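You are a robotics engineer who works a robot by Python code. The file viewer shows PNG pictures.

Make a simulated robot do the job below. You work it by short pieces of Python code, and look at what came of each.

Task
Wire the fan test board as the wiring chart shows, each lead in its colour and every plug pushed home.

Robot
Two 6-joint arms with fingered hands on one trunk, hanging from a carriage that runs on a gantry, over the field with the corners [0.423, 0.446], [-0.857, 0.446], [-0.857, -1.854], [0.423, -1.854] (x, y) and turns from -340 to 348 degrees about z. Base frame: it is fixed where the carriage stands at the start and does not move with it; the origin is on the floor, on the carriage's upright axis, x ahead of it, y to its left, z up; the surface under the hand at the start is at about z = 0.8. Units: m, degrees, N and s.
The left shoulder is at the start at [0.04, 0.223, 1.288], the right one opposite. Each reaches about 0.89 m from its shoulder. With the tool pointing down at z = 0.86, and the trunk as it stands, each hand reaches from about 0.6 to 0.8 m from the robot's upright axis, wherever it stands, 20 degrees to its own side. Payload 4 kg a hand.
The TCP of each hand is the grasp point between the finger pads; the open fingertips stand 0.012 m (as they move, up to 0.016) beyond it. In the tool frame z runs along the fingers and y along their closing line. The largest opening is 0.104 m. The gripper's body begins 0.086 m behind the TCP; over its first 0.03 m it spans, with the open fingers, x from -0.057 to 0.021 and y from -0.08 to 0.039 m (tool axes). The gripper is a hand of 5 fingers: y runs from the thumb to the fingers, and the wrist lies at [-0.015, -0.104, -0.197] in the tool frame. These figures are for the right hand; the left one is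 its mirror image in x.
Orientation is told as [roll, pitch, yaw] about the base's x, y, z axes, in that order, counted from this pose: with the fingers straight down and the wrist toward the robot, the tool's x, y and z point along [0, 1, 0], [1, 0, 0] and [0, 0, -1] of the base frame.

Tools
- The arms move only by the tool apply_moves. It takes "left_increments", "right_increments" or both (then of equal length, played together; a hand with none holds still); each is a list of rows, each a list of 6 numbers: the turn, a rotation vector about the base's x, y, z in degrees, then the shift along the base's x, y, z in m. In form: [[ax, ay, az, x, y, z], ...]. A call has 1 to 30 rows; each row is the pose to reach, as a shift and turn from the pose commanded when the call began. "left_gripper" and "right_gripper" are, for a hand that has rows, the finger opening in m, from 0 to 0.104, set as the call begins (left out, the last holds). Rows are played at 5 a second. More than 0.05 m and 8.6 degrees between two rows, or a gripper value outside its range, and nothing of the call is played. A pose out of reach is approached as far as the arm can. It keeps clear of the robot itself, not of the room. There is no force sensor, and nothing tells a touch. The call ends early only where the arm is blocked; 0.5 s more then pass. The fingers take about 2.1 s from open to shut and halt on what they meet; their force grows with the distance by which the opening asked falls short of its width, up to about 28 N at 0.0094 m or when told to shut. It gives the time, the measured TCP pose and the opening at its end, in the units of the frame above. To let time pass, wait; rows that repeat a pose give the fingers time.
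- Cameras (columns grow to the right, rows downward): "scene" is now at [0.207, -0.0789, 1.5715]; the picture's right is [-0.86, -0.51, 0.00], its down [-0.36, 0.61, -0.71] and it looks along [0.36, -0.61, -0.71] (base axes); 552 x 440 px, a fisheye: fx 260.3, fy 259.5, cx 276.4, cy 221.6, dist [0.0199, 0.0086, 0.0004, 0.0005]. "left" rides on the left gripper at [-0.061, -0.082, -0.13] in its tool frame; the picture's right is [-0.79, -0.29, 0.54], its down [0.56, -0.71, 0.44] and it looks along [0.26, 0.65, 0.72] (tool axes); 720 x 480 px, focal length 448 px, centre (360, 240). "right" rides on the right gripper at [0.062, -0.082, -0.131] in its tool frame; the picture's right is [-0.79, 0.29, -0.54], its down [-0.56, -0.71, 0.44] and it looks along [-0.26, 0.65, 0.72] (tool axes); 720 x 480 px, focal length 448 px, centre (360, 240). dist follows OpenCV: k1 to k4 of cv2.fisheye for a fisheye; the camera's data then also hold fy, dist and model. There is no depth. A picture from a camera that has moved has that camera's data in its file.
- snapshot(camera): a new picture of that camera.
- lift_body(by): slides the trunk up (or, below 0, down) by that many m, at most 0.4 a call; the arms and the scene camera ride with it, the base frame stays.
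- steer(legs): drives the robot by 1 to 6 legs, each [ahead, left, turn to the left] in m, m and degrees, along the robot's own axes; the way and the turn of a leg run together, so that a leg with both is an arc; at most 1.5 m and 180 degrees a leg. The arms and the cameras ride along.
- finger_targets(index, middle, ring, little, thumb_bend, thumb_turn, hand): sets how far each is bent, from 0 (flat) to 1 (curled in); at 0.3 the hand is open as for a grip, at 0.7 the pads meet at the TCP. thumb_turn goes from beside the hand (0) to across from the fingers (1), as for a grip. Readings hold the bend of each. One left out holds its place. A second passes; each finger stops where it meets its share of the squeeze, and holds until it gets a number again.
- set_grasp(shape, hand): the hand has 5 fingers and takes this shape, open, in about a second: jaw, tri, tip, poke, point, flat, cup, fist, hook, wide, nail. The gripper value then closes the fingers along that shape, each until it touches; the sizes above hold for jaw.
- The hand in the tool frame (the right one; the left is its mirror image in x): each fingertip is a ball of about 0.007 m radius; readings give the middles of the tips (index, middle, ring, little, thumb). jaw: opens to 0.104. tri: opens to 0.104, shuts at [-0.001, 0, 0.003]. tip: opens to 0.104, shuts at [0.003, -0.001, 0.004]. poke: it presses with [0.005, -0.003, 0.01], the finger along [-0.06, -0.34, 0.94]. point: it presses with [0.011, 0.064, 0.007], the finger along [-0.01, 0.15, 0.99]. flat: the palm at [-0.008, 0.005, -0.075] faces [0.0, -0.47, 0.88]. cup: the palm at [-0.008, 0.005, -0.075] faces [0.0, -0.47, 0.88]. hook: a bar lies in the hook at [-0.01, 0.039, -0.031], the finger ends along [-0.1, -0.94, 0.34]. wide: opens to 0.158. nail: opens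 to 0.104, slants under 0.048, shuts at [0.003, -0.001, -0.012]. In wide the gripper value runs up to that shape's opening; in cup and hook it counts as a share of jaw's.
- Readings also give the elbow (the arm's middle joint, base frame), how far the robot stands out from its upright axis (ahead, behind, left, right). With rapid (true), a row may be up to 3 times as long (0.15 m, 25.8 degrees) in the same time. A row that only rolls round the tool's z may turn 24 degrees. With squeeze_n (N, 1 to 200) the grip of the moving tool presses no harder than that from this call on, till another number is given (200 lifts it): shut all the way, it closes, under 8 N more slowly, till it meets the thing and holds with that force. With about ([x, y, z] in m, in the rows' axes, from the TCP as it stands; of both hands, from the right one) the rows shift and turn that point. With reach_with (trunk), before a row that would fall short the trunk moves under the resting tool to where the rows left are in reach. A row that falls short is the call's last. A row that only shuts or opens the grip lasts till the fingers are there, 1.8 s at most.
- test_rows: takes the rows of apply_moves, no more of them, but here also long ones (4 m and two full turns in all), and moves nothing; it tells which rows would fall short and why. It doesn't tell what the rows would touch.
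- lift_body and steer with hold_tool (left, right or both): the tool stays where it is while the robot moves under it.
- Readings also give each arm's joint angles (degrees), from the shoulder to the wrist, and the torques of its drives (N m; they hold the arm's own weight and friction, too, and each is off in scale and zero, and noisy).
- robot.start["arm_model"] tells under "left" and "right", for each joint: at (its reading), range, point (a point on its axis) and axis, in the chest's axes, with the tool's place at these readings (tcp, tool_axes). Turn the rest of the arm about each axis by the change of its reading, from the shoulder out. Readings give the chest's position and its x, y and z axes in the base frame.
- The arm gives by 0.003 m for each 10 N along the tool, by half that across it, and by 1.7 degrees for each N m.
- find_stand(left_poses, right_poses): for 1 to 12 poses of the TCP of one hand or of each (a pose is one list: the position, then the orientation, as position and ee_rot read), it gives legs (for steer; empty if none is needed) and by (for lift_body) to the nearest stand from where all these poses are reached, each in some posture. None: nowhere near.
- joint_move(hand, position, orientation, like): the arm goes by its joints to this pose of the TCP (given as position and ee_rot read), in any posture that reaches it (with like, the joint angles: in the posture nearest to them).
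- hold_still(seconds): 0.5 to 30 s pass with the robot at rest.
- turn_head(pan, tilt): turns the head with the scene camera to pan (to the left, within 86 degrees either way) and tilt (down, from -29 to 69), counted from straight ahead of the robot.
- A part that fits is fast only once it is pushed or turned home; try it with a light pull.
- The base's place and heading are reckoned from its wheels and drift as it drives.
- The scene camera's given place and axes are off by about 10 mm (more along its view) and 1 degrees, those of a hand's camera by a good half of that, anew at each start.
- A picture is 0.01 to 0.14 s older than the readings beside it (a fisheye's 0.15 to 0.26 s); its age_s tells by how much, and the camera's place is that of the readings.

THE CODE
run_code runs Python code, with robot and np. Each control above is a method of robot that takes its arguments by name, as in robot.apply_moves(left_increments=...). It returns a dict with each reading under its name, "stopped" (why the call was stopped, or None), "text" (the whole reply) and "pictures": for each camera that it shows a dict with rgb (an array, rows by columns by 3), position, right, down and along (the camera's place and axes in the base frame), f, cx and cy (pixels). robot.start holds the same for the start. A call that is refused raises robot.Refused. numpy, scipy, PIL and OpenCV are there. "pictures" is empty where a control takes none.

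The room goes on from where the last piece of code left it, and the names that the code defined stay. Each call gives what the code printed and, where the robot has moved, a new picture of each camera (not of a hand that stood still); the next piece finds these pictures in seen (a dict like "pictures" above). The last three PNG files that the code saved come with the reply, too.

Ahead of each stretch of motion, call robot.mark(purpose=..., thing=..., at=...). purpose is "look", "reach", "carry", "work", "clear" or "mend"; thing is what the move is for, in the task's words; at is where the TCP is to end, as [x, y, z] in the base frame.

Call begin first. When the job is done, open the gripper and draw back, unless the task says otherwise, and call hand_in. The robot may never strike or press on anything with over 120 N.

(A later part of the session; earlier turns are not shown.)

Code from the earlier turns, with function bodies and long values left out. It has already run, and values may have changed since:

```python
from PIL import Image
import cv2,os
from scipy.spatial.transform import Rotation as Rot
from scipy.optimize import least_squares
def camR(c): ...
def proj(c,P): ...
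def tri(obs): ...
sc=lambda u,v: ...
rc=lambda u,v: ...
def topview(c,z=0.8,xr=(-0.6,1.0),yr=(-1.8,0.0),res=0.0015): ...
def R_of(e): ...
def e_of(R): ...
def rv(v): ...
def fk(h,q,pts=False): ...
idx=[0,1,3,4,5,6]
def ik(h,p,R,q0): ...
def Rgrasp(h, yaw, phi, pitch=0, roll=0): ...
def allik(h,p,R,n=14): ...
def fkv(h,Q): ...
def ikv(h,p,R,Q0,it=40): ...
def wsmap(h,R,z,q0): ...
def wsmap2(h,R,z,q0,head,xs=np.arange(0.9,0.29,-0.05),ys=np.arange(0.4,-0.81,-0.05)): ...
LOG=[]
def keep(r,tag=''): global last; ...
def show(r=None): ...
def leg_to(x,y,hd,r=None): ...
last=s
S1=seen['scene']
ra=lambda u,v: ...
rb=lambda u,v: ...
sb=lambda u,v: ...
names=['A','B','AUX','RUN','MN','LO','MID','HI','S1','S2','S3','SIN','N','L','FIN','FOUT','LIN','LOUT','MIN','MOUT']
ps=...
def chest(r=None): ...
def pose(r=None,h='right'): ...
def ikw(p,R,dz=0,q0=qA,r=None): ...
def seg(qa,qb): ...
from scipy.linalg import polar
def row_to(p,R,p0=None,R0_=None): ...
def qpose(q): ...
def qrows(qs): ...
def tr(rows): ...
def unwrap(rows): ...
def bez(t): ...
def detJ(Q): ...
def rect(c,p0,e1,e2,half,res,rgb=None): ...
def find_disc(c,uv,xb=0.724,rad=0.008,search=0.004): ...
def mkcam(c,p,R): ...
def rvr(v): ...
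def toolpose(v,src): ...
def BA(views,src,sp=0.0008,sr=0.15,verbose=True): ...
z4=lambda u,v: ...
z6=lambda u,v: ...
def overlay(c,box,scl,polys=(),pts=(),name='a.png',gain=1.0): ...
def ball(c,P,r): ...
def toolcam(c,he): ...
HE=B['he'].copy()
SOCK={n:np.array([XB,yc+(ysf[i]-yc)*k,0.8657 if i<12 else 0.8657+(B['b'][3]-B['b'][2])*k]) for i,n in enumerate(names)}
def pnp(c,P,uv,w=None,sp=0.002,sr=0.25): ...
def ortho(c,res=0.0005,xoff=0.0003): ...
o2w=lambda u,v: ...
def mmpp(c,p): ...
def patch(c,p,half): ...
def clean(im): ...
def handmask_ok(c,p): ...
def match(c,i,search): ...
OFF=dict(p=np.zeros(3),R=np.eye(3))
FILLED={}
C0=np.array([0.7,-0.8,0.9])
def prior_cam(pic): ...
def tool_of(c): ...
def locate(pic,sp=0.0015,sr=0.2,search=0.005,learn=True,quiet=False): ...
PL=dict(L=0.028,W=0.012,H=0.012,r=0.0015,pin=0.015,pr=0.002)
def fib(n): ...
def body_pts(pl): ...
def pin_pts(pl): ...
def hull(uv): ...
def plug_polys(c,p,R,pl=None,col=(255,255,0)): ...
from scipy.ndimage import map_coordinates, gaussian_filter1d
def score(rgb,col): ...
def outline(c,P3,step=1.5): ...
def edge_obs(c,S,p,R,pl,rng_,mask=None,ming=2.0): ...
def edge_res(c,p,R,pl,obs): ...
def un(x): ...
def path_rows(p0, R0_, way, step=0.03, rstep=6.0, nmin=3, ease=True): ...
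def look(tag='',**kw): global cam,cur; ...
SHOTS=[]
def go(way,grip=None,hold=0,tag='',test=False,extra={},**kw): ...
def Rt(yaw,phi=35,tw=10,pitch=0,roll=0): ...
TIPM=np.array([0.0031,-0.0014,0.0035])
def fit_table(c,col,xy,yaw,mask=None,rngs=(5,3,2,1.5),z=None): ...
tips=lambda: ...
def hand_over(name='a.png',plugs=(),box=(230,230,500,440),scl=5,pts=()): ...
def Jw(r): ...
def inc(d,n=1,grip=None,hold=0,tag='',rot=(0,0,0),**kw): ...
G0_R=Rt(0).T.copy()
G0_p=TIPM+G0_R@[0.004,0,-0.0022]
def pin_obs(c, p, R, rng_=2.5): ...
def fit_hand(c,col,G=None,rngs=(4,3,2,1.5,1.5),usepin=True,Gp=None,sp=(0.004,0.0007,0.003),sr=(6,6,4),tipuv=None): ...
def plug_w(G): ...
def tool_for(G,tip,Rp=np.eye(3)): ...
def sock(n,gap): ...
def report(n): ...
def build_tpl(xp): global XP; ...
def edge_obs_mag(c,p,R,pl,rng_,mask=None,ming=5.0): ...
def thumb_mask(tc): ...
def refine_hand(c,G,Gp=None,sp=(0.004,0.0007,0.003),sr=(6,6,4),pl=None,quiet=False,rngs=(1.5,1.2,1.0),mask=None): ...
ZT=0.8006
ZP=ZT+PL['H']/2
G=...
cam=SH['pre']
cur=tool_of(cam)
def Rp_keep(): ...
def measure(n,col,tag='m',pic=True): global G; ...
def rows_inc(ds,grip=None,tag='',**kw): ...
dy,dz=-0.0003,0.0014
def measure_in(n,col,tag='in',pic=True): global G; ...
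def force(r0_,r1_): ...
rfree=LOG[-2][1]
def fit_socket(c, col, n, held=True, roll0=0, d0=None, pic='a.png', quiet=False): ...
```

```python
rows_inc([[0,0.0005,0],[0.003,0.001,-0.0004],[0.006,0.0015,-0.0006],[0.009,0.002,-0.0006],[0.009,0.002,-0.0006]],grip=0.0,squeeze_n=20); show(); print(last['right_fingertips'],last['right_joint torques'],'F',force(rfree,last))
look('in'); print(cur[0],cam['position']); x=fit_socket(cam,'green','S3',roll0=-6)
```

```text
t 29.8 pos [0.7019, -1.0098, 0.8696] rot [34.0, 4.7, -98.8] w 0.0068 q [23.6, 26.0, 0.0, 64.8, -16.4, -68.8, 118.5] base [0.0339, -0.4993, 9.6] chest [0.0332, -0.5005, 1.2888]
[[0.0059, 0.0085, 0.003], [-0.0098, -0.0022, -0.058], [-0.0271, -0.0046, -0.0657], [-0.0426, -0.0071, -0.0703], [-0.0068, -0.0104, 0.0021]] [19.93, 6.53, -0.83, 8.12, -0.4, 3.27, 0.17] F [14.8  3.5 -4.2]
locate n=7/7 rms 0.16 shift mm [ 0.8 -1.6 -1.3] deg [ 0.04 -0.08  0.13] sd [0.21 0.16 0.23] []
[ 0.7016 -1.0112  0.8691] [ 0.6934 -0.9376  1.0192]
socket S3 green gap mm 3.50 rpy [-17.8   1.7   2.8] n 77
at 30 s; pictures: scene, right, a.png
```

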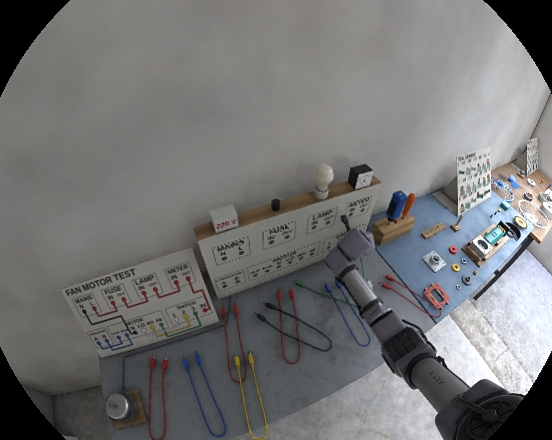

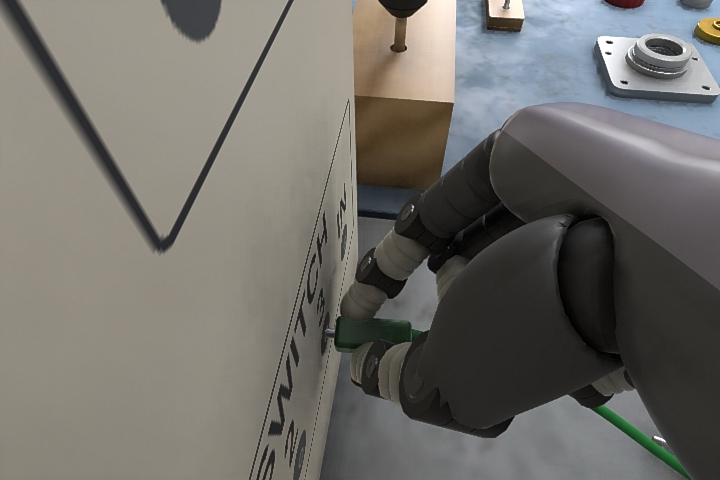

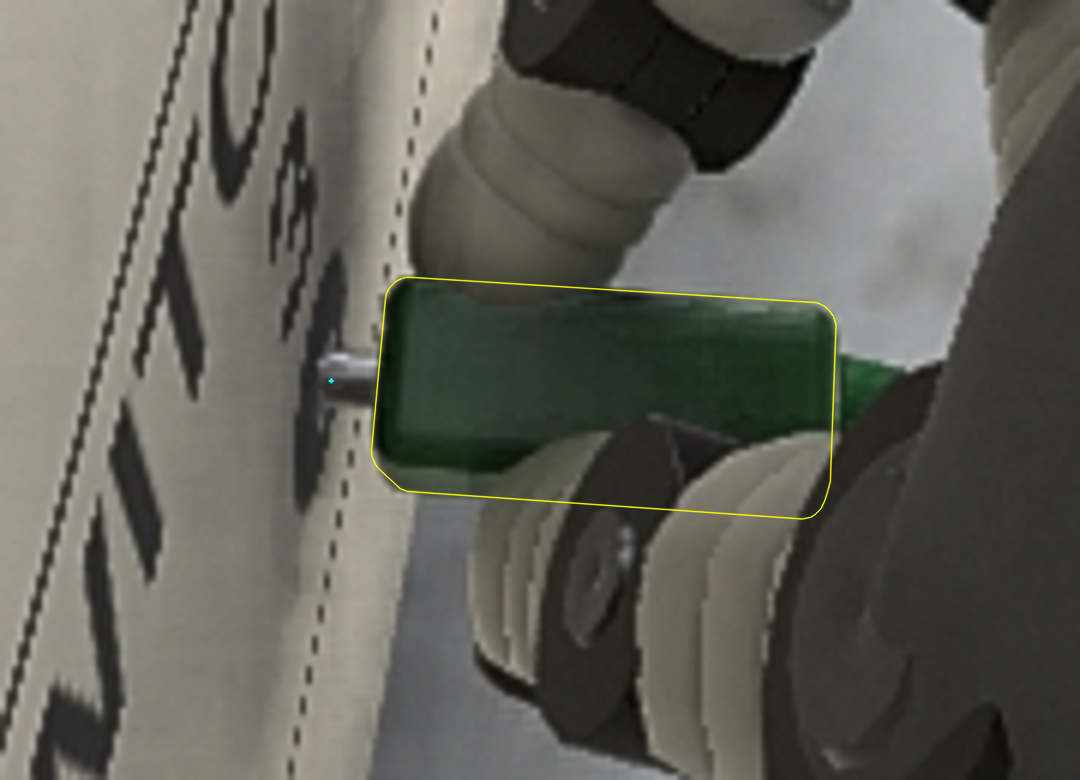

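```python
print(last['right_bend'])
keep(robot.finger_targets(hand='right',index=0.76,thumb_bend=0.76,thumb_turn=0.91)); show(); print(last['right_fingertips'],last['right_bend'],last['right_joint torques'],'F',force(rfree,last))
look('in'); print(cur[0],cam['position']); x=fit_socket(cam,'green','S3',roll0=-10)
```

```text
[0.7, 1.0, 1.0, 1.0, 0.67, 1.0]
t 31.0 pos [0.7041, -1.0054, 0.8678] rot [34.0, 4.9, -98.5] w 0.0057 q [23.9, 25.7, 0.0, 64.4, -16.5, -68.5, 118.3] base [0.0339, -0.4993, 9.6] chest [0.036, -0.499, 1.2873]
[[0.0065, 0.0134, 0.0057], [-0.0098, -0.0022, -0.058], [-0.0271, -0.0046, -0.0657], [-0.0426, -0.0071, -0.0703], [0.0026, -0.0072, 0.003]] [0.64, 1.0, 1.0, 1.0, 0.71, 1.0] [19.09, 11.99, -0.77, 8.2, -1.53, 2.08, 0.3] F [ 9.5 -2.2 -0.5]
locate n=7/7 rms 0.10 shift mm [ 1.1 -1.7 -1.1] deg [ 0.03 -0.    0.17] sd [0.19 0.18 0.18] []
[ 0.7043 -1.0069  0.8679] [ 0.6955 -0.9338  1.0182]
socket S3 green gap mm 2.35 rpy [-8.1  5.1  0.4] n 82
at 31 s; pictures: scene, right, a.png
```

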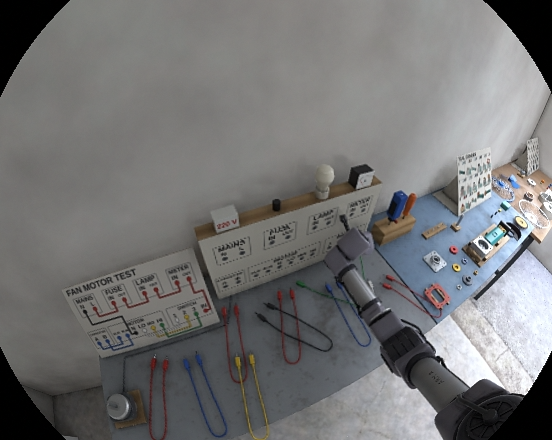

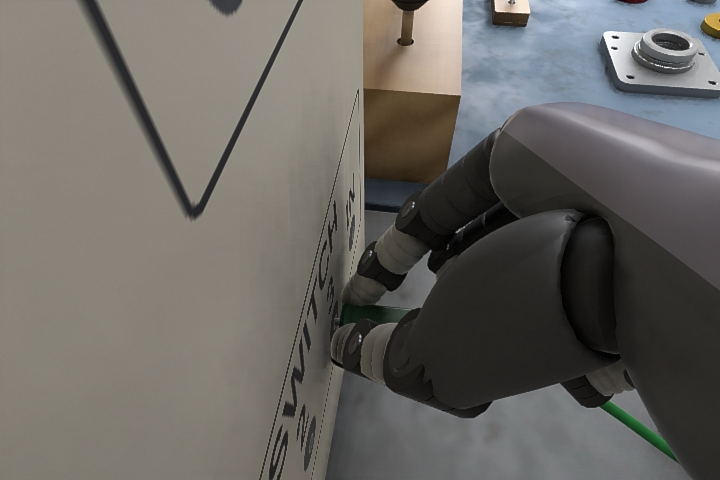

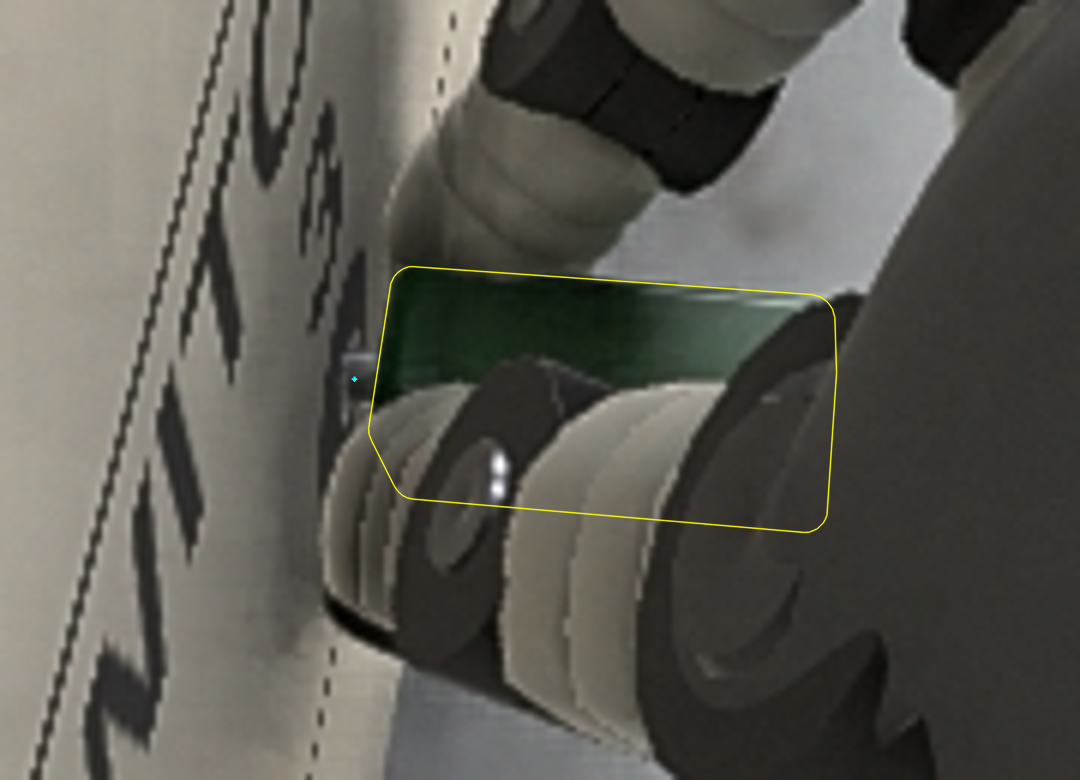

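```python
cmd=np.array([0.7093,-1.008,0.8682]); Rn=Rot.from_matrix(tool_of(SHOTS[5][3])[1]).as_matrix(); print(SHOTS[5][0],SOCK['S3'])
tgt=np.array([0.677,SOCK['S3'][1],SOCK['S3'][2]+0.0005])-Rn@TIPM; d=tgt-cmd; print(d)
robot.mark(purpose='work',thing='press the green plug home in SWITCH 3',at=tgt.tolist())
rows_inc([[-0.005,0,0],[-0.006,d[1],0],[-0.006,d[1],0],[-0.012,d[1],d[2]/2],[-0.022,d[1],d[2]],d,d],grip=0.022,squeeze_n=12); show(); print(last['right_fingertips'],last['right_bend'],last['right_joint torques'],'F',force(rfree,last))
look('back'); print(cur[0],tgt,tips()); x=fit_socket(cam,'green','S3',roll0=-8,held=False)
```

```text
m [ 0.7185 -1.0092  0.8657]
[-0.037  -0.0021 -0.001 ]
t 32.8 pos [0.6727, -1.0097, 0.8682] rot [34.5, 5.1, -98.4] w 0.0239 q [16.1, 28.2, 0.0, 74.2, -13.6, -71.6, 120.2] base [0.034, -0.4993, 9.6] chest [0.0376, -0.4994, 1.2881]
[[0.0069, 0.0177, 0.0037], [-0.0096, -0.004, -0.0465], [-0.0268, -0.0072, -0.0567], [-0.042, -0.0109, -0.0622], [0.0006, -0.0189, 0.0032]] [0.62, 0.93, 0.95, 0.96, 0.61, 1.0] [14.12, 11.65, -0.85, 6.71, -1.22, 0.28, -0.01] F [-0.9  0.2 -0.7]
locate n=11/11 rms 0.08 shift mm [ 1.3 -1.3 -1.4] deg [0.02 0.05 0.07] sd [0.23 0.19 0.2 ] ['S2', 'SIN']
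[ 0.6733 -1.0102  0.8676] [ 0.6723 -1.0101  0.8672] [[ 0.6784 -1.0288  0.8669]
 [ 0.6783 -0.9917  0.867 ]]
socket S3 green gap mm 2.01 rpy [-0.2 -0.6  1.3] n 167
at 33 s; pictures: scene, right, a.png
```

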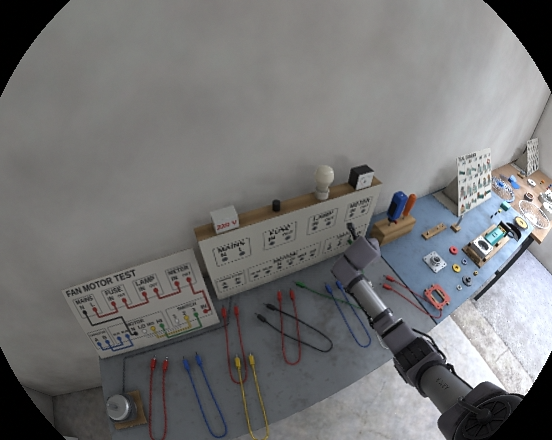

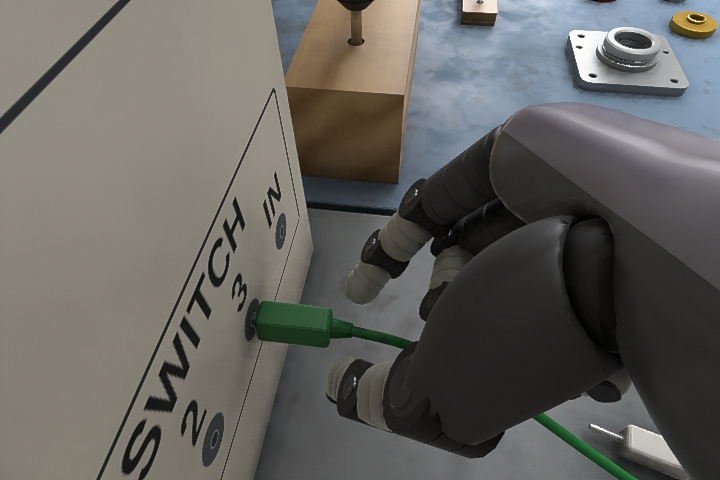

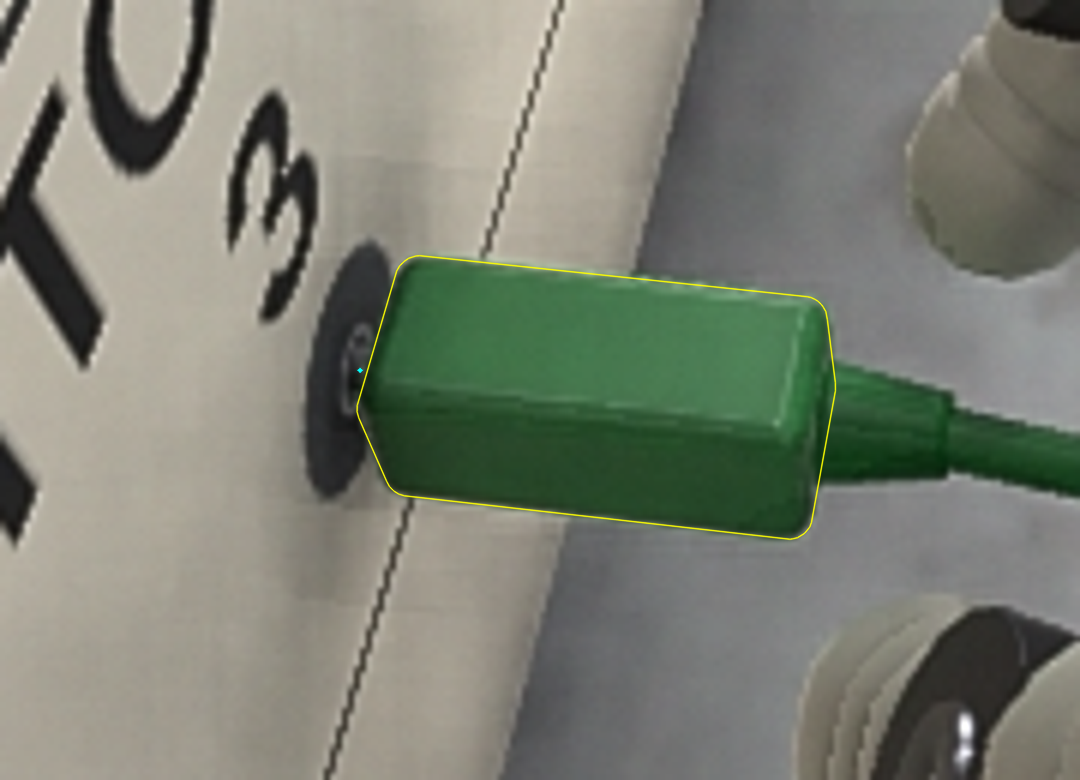

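```python
rfree=last
rows_inc([[0.001,0.0005,-0.001]]*3+[[0.004,0.0005,-0.001],[0.007,0.001,-0.001],[0.010,0.0015,-0.001],[0.013,0.002,-0.001],[0.013,0.002,-0.001]],grip=0.0,squeeze_n=12); show(); print(last['right_fingertips'],last['right_bend'],last['right_joint torques'],'F',force(rfree,last))
look('push'); print(cur[0],tips()); x=fit_socket(cam,'green','S3',roll0=0,held=False)
```

```text
t 34.8 pos [0.6792, -1.0108, 0.8662] rot [34.1, 4.7, -98.9] w 0.0003 q [18.4, 27.4, 0.0, 71.2, -14.8, -71.0, 119.7] base [0.0339, -0.4994, 9.6] chest [0.0351, -0.4999, 1.2886]
[[0.0059, 0.0034, 0.0051], [-0.0104, -0.0036, -0.0535], [-0.0271, -0.0062, -0.0618], [-0.0423, -0.0095, -0.0674], [-0.0009, -0.0102, 0.0032]] [0.69, 0.98, 1.0, 1.0, 0.68, 1.0] [18.24, 7.66, -0.77, 9.42, -0.51, 2.8, 0.12] F [11.3  5.1 -0.9]
locate n=8/8 rms 0.12 shift mm [ 0.9 -1.7 -0.3] deg [0.07 0.01 0.2 ] sd [0.29 0.19 0.38] ['SIN']
[ 0.6792 -1.012   0.8661] [[ 0.6864 -1.0165  0.8649]
 [ 0.6819 -1.0018  0.8638]]
socket S3 green gap mm -0.06 rpy [-4.1 -3.5 -0.5] n 165
at 35 s; pictures: scene, right, a.png
```

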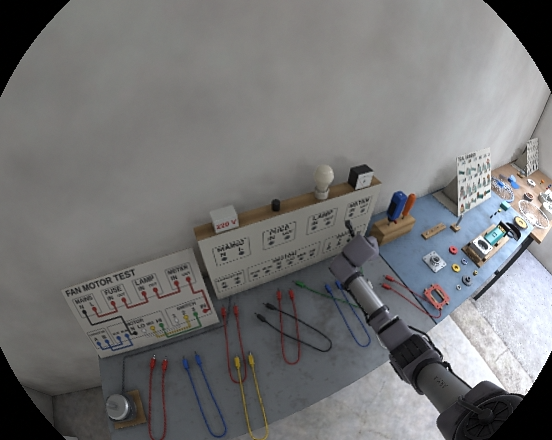

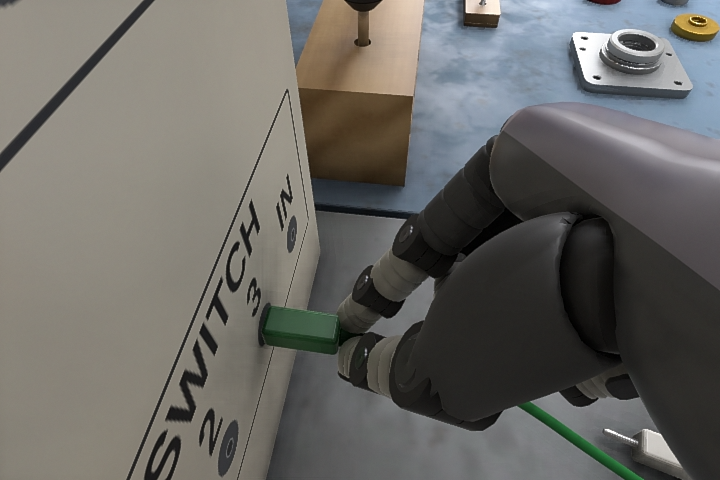

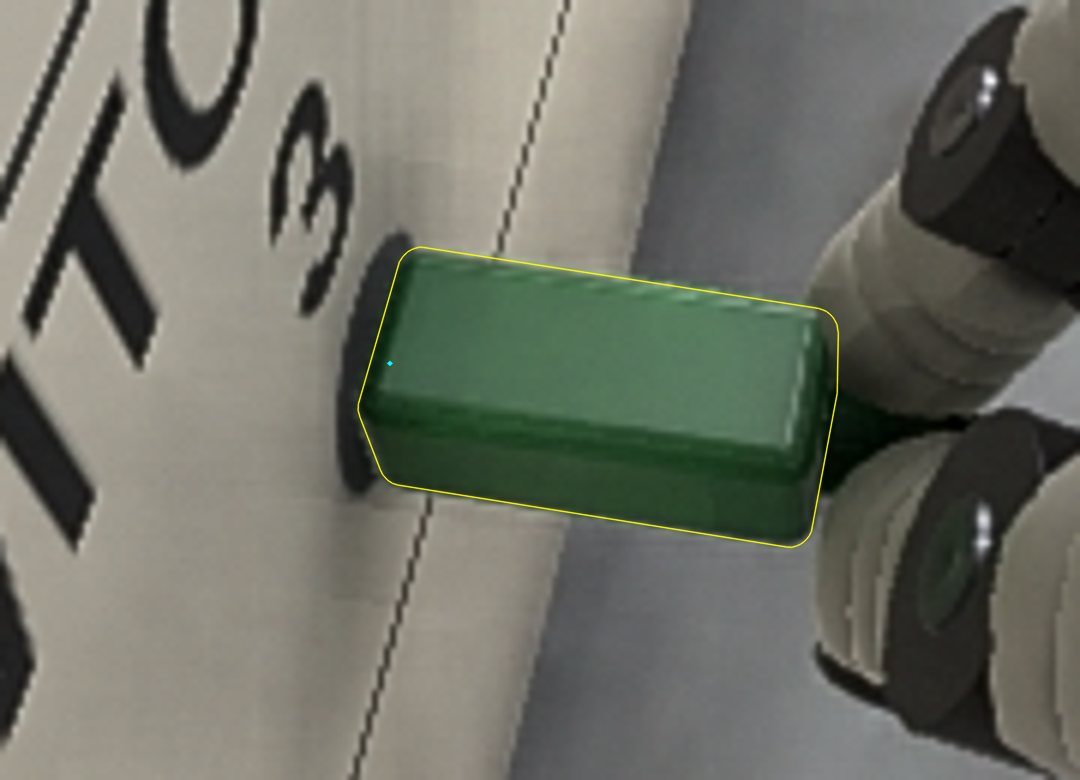

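```python
rows_inc([[0.002,0.0005,0.0005],[0.005,0.001,0.001],[0.005,0.001,0.001]]); show(); print(last['right_fingertips'],last['right_joint torques'],'F',force(rfree,last))
look('push'); print(cur[0],tips()); x=fit_socket(cam,'green','S3',roll0=0,held=False)
```

```text
t 35.5 pos [0.6797, -1.0111, 0.8659] rot [33.8, 4.6, -99.1] w 0.0003 q [19.1, 27.2, 0.0, 70.4, -15.0, -71.1, 119.5] base [0.0338, -0.4994, 9.6] chest [0.0344, -0.4998, 1.2891]
[[0.0059, 0.0034, 0.0051], [-0.0106, -0.0032, -0.0594], [-0.0275, -0.0047, -0.0648], [-0.0426, -0.0079, -0.0698], [-0.0009, -0.0102, 0.0032]] [21.44, 6.31, -0.87, 10.25, -0.33, 4.14, 0.19] F [17.6  6.5 -1.4]
locate n=9/9 rms 0.09 shift mm [ 0.   0.6 -0.4] deg [0.05 0.   0.11] sd [0.27 0.17 0.35] ['SIN']
[ 0.6796 -1.0124  0.8658] [[ 0.6868 -1.0169  0.8645]
 [ 0.6823 -1.0023  0.8635]]
socket S3 green gap mm -0.07 rpy [-4.2 -4.1  0.2] n 168
at 36 s; pictures: scene, a.png
```

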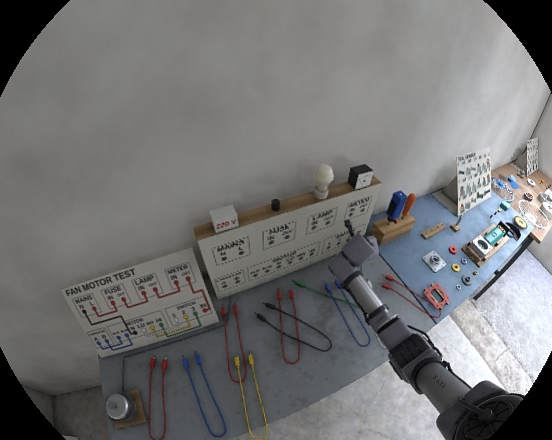

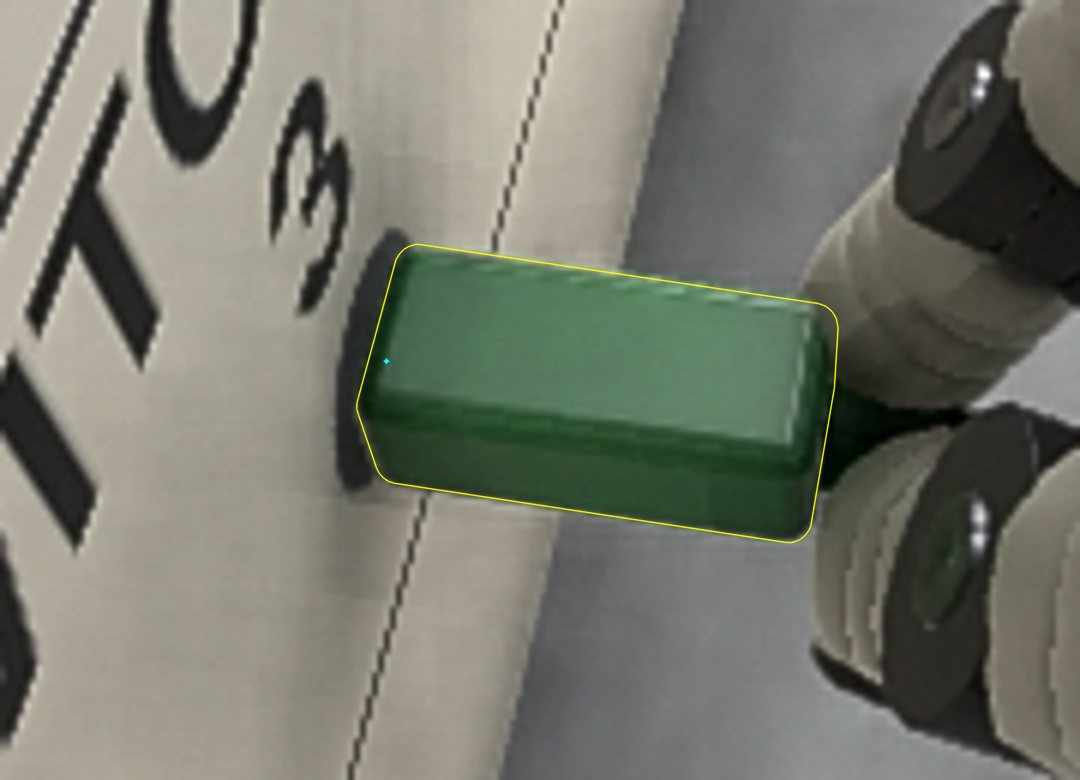

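```python
robot.mark(purpose='work',thing='light pull on the green plug in SWITCH 3',at=[0.675,-1.010,0.867])
rows_inc([[-0.006,-0.001,0],[-0.012,-0.0025,0],[-0.016,-0.003,0],[-0.016,-0.003,0]]); show(); print(last['right_fingertips'],last['right_joint torques'],'F',force(rfree,last))
look('pull'); print(cur[0],tips()); x=fit_socket(cam,'green','S3',roll0=0,held=False)
```

```text
t 36.8 pos [0.6774, -1.0084, 0.869] rot [34.8, 5.0, -98.5] w 0.0003 q [16.7, 28.0, 0.0, 73.4, -13.9, -71.2, 120.2] base [0.034, -0.4993, 9.6] chest [0.0376, -0.4995, 1.2876]
[[0.0056, 0.0033, 0.0037], [-0.0106, -0.0032, -0.0594], [-0.0275, -0.0047, -0.0648], [-0.0426, -0.0079, -0.0698], [-0.0009, -0.0102, 0.0032]] [11.41, 10.81, -0.82, 6.82, -0.98, -0.64, -0.2] F [-6.9  3.4  1.3]
locate n=9/9 rms 0.11 shift mm [ 0.8 -0.5 -2.2] deg [0.02 0.   0.18] sd [0.28 0.2  0.33] ['SIN']
[ 0.6777 -1.0108  0.8685] [[ 0.6839 -1.0151  0.8684]
 [ 0.6803 -1.0007  0.8663]]
socket S3 green gap mm -0.26 rpy [-3.  -2.8 -1.6] n 157
at 37 s; pictures: scene, left, a.png
```

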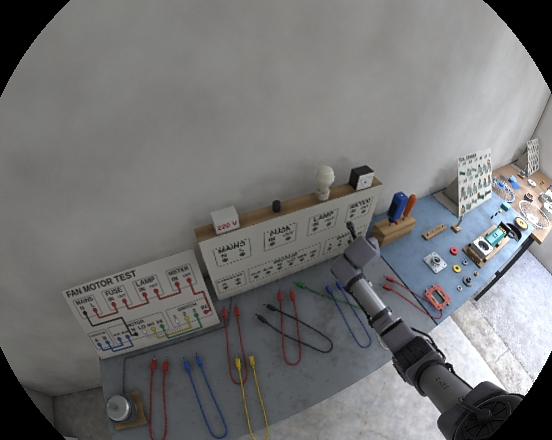

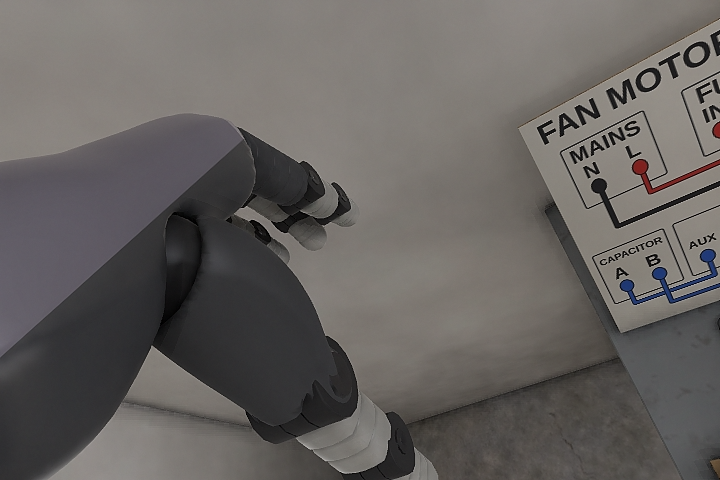

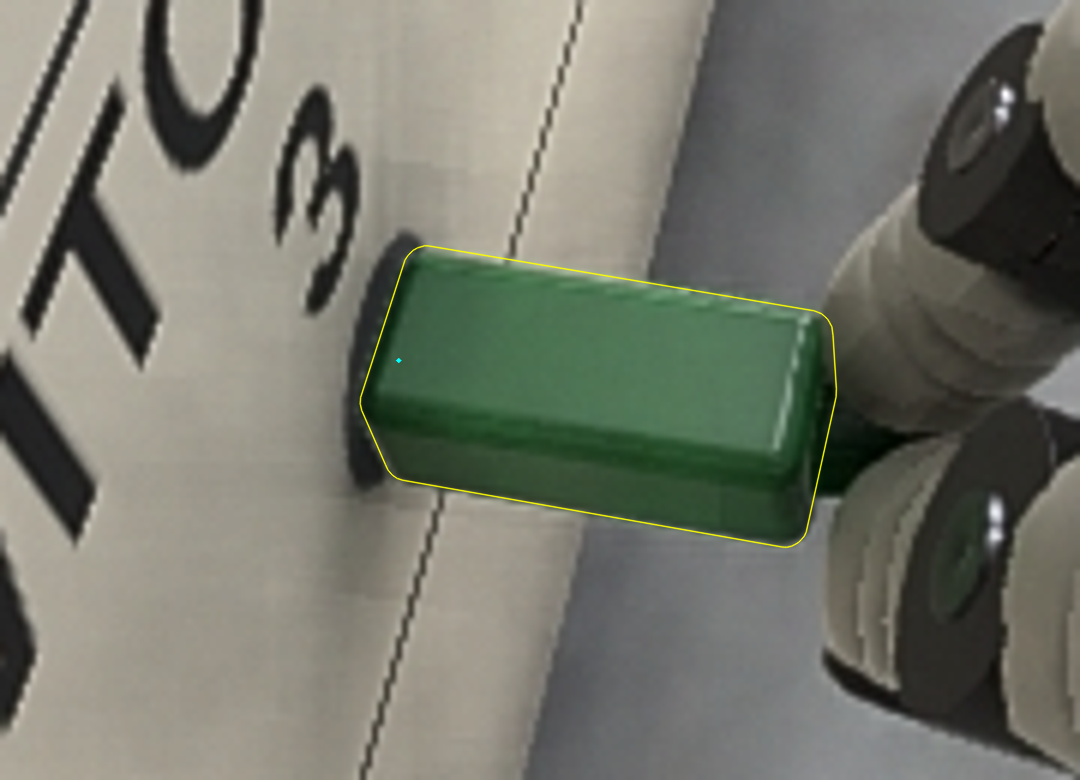

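```python
FILLED['S3']='green'
obs=[(SOCK[n],sb(*ps[n])) for n in names]
for P_,uv in (([0.6571,-0.8187,ZP],(651,660)),([0.6597,-0.7788,ZP],(597,675)),([0.6022,-0.9015,ZP],(794,674)),([0.6054,-0.8621,ZP],(740,692)),([0.6383,-0.7396,ZP],(558,720)),([0.6524,-0.7007,ZP],(497,728)),([0.4884,-0.5372,ZP],(359,1050))): obs.append((np.array(P_),sb(*uv)))
cs,x,e,_=pnp(S1,[o[0] for o in obs],[o[1] for o in obs],w=np.full(len(obs),0.4),sp=0.01,sr=1.0); print(x[:3],np.degrees(x[3:]),e.round(1))
RS=polar(camR(S1))[0]; SC_dp=RS.T@(cs['position']-S1['position']); SC_dR=RS.T@camR(cs)
def scene_cam(pic):
    R=polar(camR(pic))[0]; p=pic['position']+R@SC_dp
    return mkcam(pic,OFF['R']@(p-C0)+C0+OFF['p'],OFF['R']@R@SC_dR)
def top(c,xr=(0.36,0.76),yr=(-1.16,-0.46),res=0.0005,name='a.png',z=None,gain=1.3,plugs=()):
    xs=np.arange(xr[1],xr[0],-res); ys=np.arange(yr[1],yr[0],-res); X,Y=np.meshgrid(xs,ys,indexing='ij')
    P=np.stack([X.ravel(),Y.ravel(),np.full(X.size,ZP if z is None else z)],1); uv=proj(c,P).astype(np.float32)
    if c.get('model')!='fisheye': uv[((P-c['position'])@c['along'])<0.02]=-10
    im=cv2.remap(np.clip(c['rgb']*gain,0,255).astype(np.uint8),uv[:,0].reshape(X.shape),uv[:,1].reshape(X.shape),cv2.INTER_CUBIC)
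    for xx in np.arange(np.ceil(xr[0]*20)/20,xr[1],0.05):
        v=int(round((xr[1]-xx)/res)); cv2.putText(im,'%.2f'%xx,(2,v+4),0,0.45,(255,255,0),1)
        for yy in np.arange(np.ceil(yr[0]*20)/20,yr[1],0.05): cv2.drawMarker(im,(int(round((yr[1]-yy)/res)),v),(0,255,255),cv2.MARKER_CROSS,5,1)
    for yy in np.arange(np.ceil(yr[0]*20)/20,yr[1],0.05): cv2.putText(im,'%.2f'%yy,(int(round((yr[1]-yy)/res))-22,12),0,0.45,(255,255,0),1)
    if name: Image.fromarray(im).save(name)
    return im
def scene(**kw):
    global scam
    scam=scene_cam(robot.snapshot(camera='scene')['pictures']['scene']); return top(scam,**kw)
scene();
```

```text
[ 0.0053 -0.0084 -0.0066] [-0.061   0.2136  0.4349] [0.3 0.1 0.2 0.2 0.  0.2 0.1 0.1 0.4 0.4 0.1 0.3 0.1 0.4 0.1 0.3 0.2 0.1 0.3 0.1 0.4 0.4 0.2 0.6 0.8 0.2 0.2]
at 37 s; pictures: a.png
```

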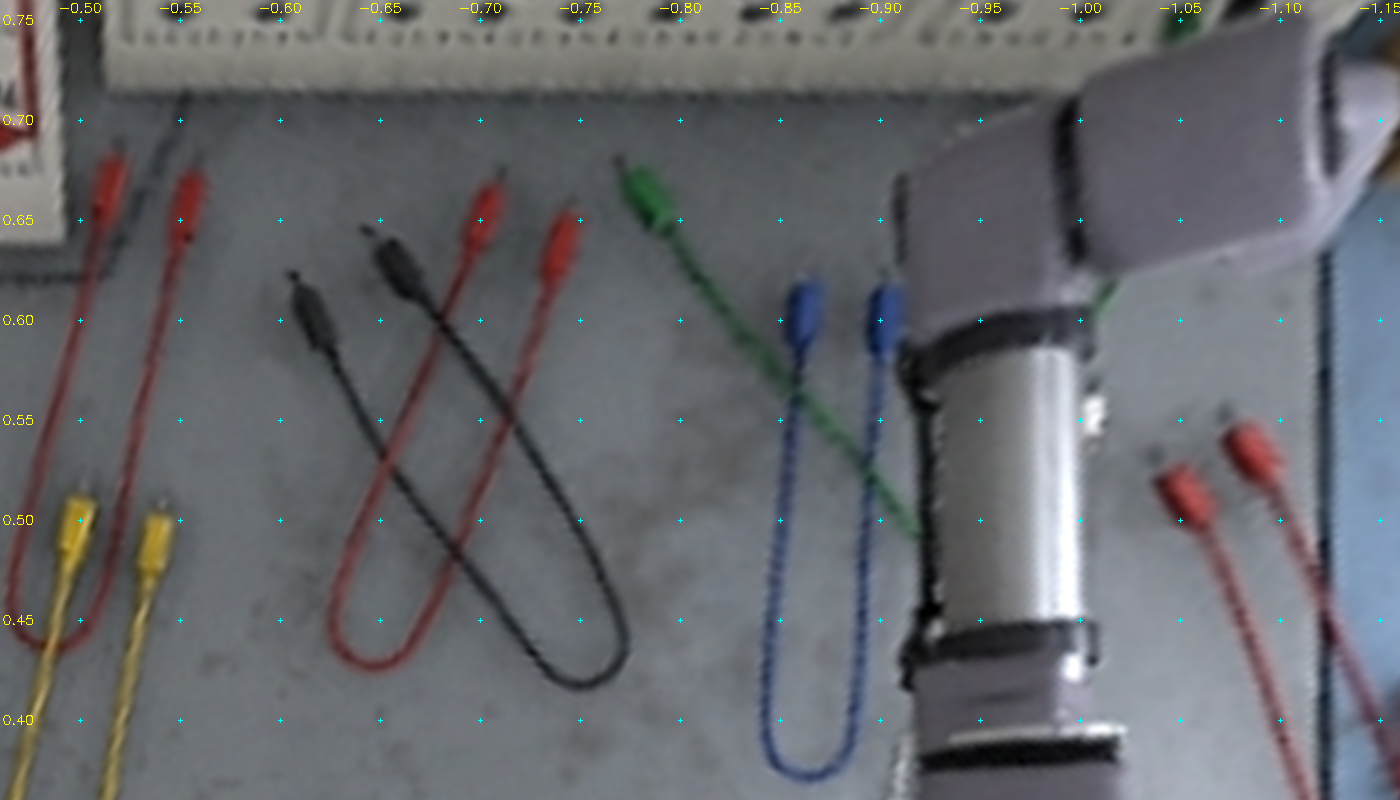

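```python
OPEN=0.022; GX=-0.0055; GZ=0.0088
def grasp_pose(pg,yg):
    Rp=rv([0,0,yg]); gp=np.array(pg)+Rp@[GX,0,0]; gp[2]=ZT+GZ; R=Rt(yg); return gp-R@TIPM,R
def hover_pose(pg,yg,h=0.03):
    p,R=grasp_pose(pg,yg); return p+rv([0,0,yg])@[-0.012,0,h],R
def find_plug(c,col,xy,yaw,srch=0.008,dyaw=16):
    S=score(c['rgb'],col); best=None; mask=hand_mask(c)
    for yw in yaw+np.arange(-dyaw,dyaw+1,4):
        p=np.array([xy[0],xy[1],ZP]); R=rv([0,0,yw]); P3=body_pts(PL)@R.T+p; ob=outline(c,P3,2.5)
        Q=np.array([P3[a]*(1-t)+P3[b]*t for a,b,t,_ in ob]); nn=np.array([o[3] for o in ob])
        g=np.arange(-srch,srch+1e-6,0.001); D=np.array([[a,b,0] for a in g for b in g])
        u=proj(c,(D[:,None]+Q[None]).reshape(-1,3)).reshape(len(D),-1,2)
        m=lambda u:map_coordinates(S,[u[...,1],u[...,0]],order=1,mode='nearest')
        v=np.sqrt(np.clip(m(u-2*nn)-m(u+2*nn),0,None)).mean(1); j=v.argmax()
        if best is None or v[j]>best[0]: best=(v[j],p+D[j],yw)
    x=np.r_[best[1][:2],best[2]]; un=lambda x:(np.array([x[0],x[1],ZP]),rv([0,0,x[2]]))
    for k,rg_ in enumerate((3,2,1.5,1.2)):
        o=edge_obs(c,S,*un(x),PL,rg_,mask) if k<2 else edge_obs_mag(c,*un(x),PL,rg_,mask)
        r=least_squares(lambda x:edge_res(c,*un(x),PL,o),x,x_scale=[1e-3,1e-3,1],loss='cauchy',f_scale=0.4); x=r.x
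    print('plug',col,np.round(x,4),'n',len(o),'med %.2f'%np.median(np.abs(r.fun)))
    return un(x)[0],x[2]
def hand_mask(c):
    tc=toolcam(c,HE); mask=np.zeros((480,720),np.uint8); t=np.array(last['right_fingertips'])
    u=proj(tc,t[4])[0]; cv2.circle(mask,(int(u[0]),int(u[1])),27,1,-1); cv2.fillPoly(mask,[np.array([[u[0],u[1]-26],[385,u[1]-26],[430,290],[560,215],[719,215],[719,479],[u[0],430]],np.int32)],1)
    u=proj(tc,t[0])[0]; cv2.circle(mask,(int(u[0]),int(u[1])),21,1,-1); return mask
def show_plug(pg,yg,name='a.png'):
    u=proj(cam,pg)[0].astype(int); overlay(cam,(u[0]-110,u[1]-80,u[0]+110,u[1]+80),5,plug_polys(cam,pg,rv([0,0,yg])),name=name,gain=1.4)
def release_rows(): return [[0,0,0,0,0,0.0]]*1
pg=np.array([0.660,-0.784,ZP]); yg=35
ph,Rh=hover_pose(pg,yg)
robot.mark(purpose='clear',thing='green plug in SWITCH 3',at=(cur[0]+[-0.02,0,0.03]).tolist())
rows_inc([[0.002,0,0],[0.002,0,0],[-0.002,0,0.008],[-0.012,0,0.025]],grip=OPEN)
look('rel',quiet=True); fit_socket(cam,'green','S3',held=False,pic='b.png')
robot.mark(purpose='reach',thing='second green plug',at=grasp_pose(pg,yg)[0].tolist())
go([(np.array([0.64,-0.93,0.90]),Rt(10)),(ph+[0,-0.02,0.025],Rt(30)),(ph,Rh)],step=0.03,test=True); show()
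look('hover'); pg,yg=find_plug(cam,'green',pg,yg); show_plug(pg,yg)
```

```text
socket S3 green gap mm -0.37 rpy [-4.5 -5.2 -0.6] n 147
t 40.7 pos [0.6413, -0.7964, 0.8402] rot [34.4, 5.5, -63.2] w 0.0242 q [4.2, 11.4, 0.0, 95.6, -14.4, -63.1, 91.6] base [0.0339, -0.4993, 9.6] chest [0.0362, -0.499, 1.2892]
locate n=11/11 rms 0.17 shift mm [ 2.5 -1.4 -1.9] deg [ 0.02 -0.    0.09] sd [0.35 0.2  0.36] ['MN', 'LO', 'MID', 'HI', 'S1']
plug green [ 0.662  -0.7828 33.6415] n 107 med 0.42
at 41 s; pictures: scene, right, b.png, a.png
```

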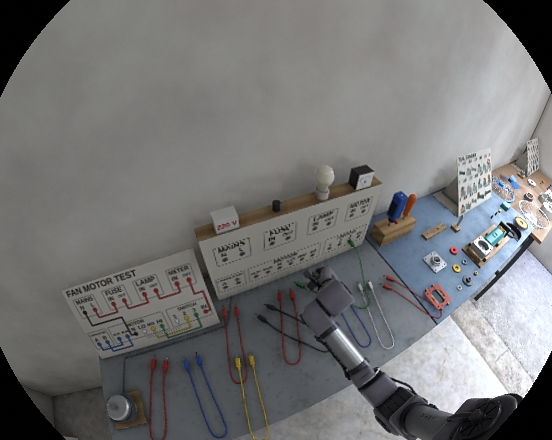

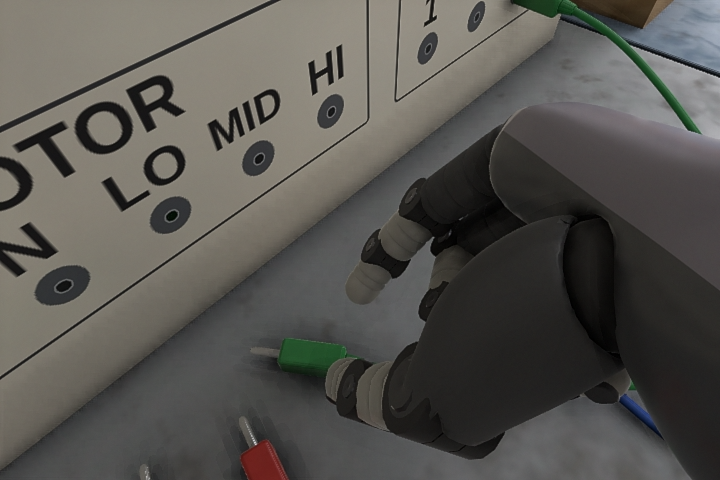

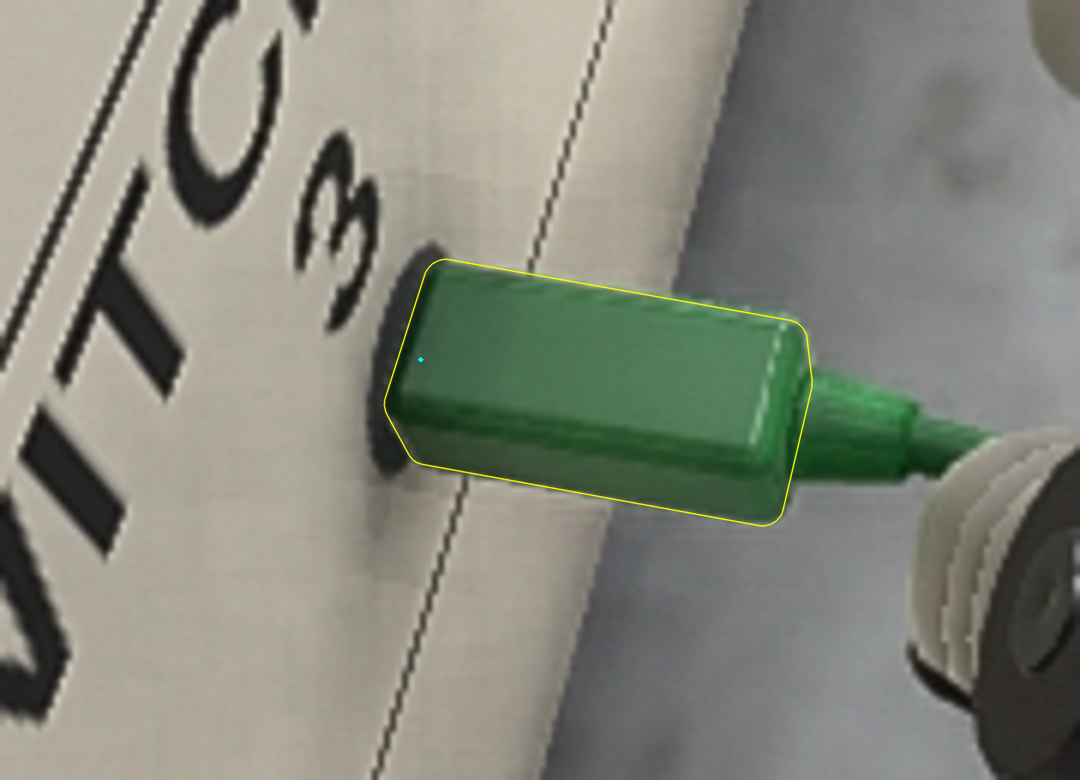

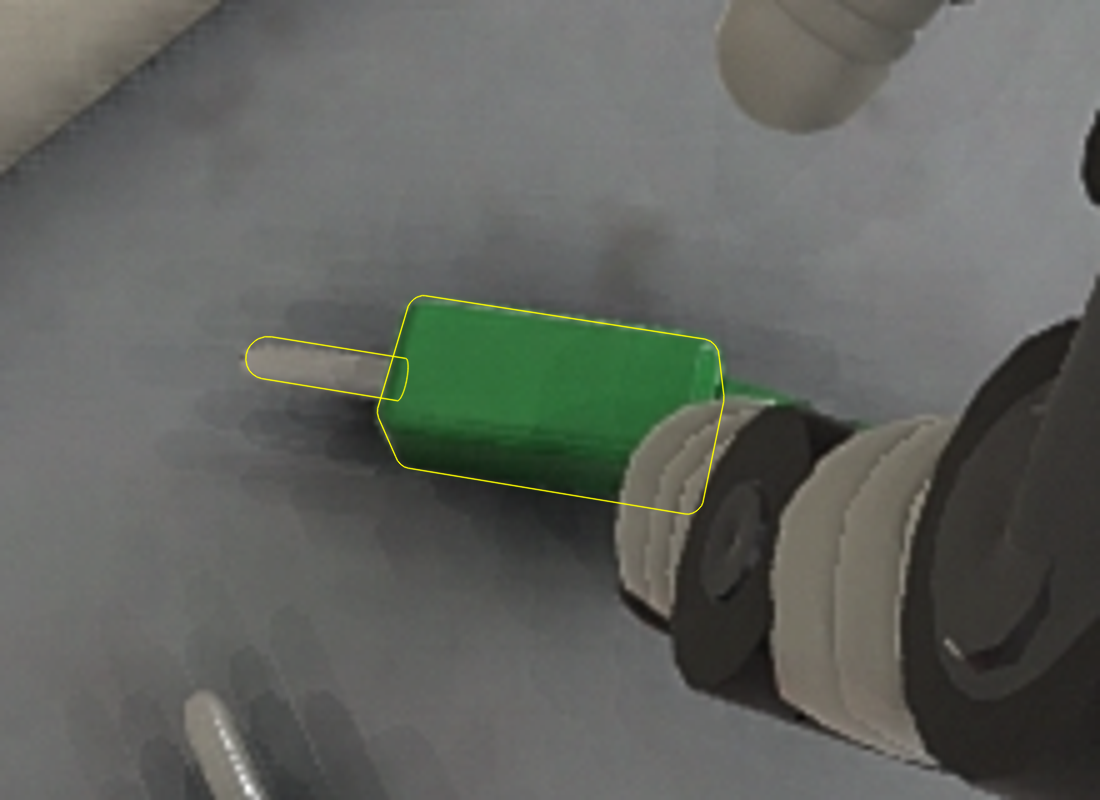

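```python
def grasp(col,test=True):
    global G
    pgr,Rh=grasp_pose(pg,yg); Rp=rv([0,0,yg])
    go([(pgr+Rp@[-0.002,0,0.012],Rh),(pgr,Rh)],step=0.009,test=test)
    look('down',quiet=True); e=pgr-cur[0]; print('down err mm',np.round(-e*1e3,1),'n',cam['n'])
    if cam['n']<4: e=e*0
    e=np.clip(e,-0.003,0.003)
    rows_inc([e]*4,grip=0.0,squeeze_n=12)
    look('pinch',quiet=True); print('w',last['right_gripper_width'],'tips',tips().ravel(),last['right_fingertips'][4],'F',force(LOG[-2][1],last))
    G=refine_hand(cam,fit_hand(cam,col,(G0_p,G0_R),rngs=(7,5,3,2,1.5)))
    hand_over(plugs=[plug_w(G)],box=(230,270,420,400),scl=5,name='b.png')
G0_p=TIPM+G0_R@[-GX-0.001,0.001,-0.0028]
grasp('green')
```

```text
down err mm [ 0.2 -0.2 -0. ] n 6
w 0.0114 tips [ 0.6632 -0.7943  0.8102  0.649  -0.7791  0.8102] [-0.0005, -0.0107, 0.0018] F [-1.  -0.1 -1. ]
in hand green mm [0.4 0.1 1.1] deg(roll,pitch,yaw) [-8.6  1.2  7.8] tip mm [0.2 3.8 0.2] sd tip [0.11 0.22 0.51] sd rot [0.7 0.7 0.3] n 62 7 med 0.52
refined mm [ 0.7 -0.2  0.3] rpy [-8.9  2.1  8.1] tip mm [ 0.4  3.7 -1. ] sd tip [0.13 0.31 0.69] n 91 7 med 0.75 tipres -0.6
at 44 s; pictures: scene, right, b.png
```

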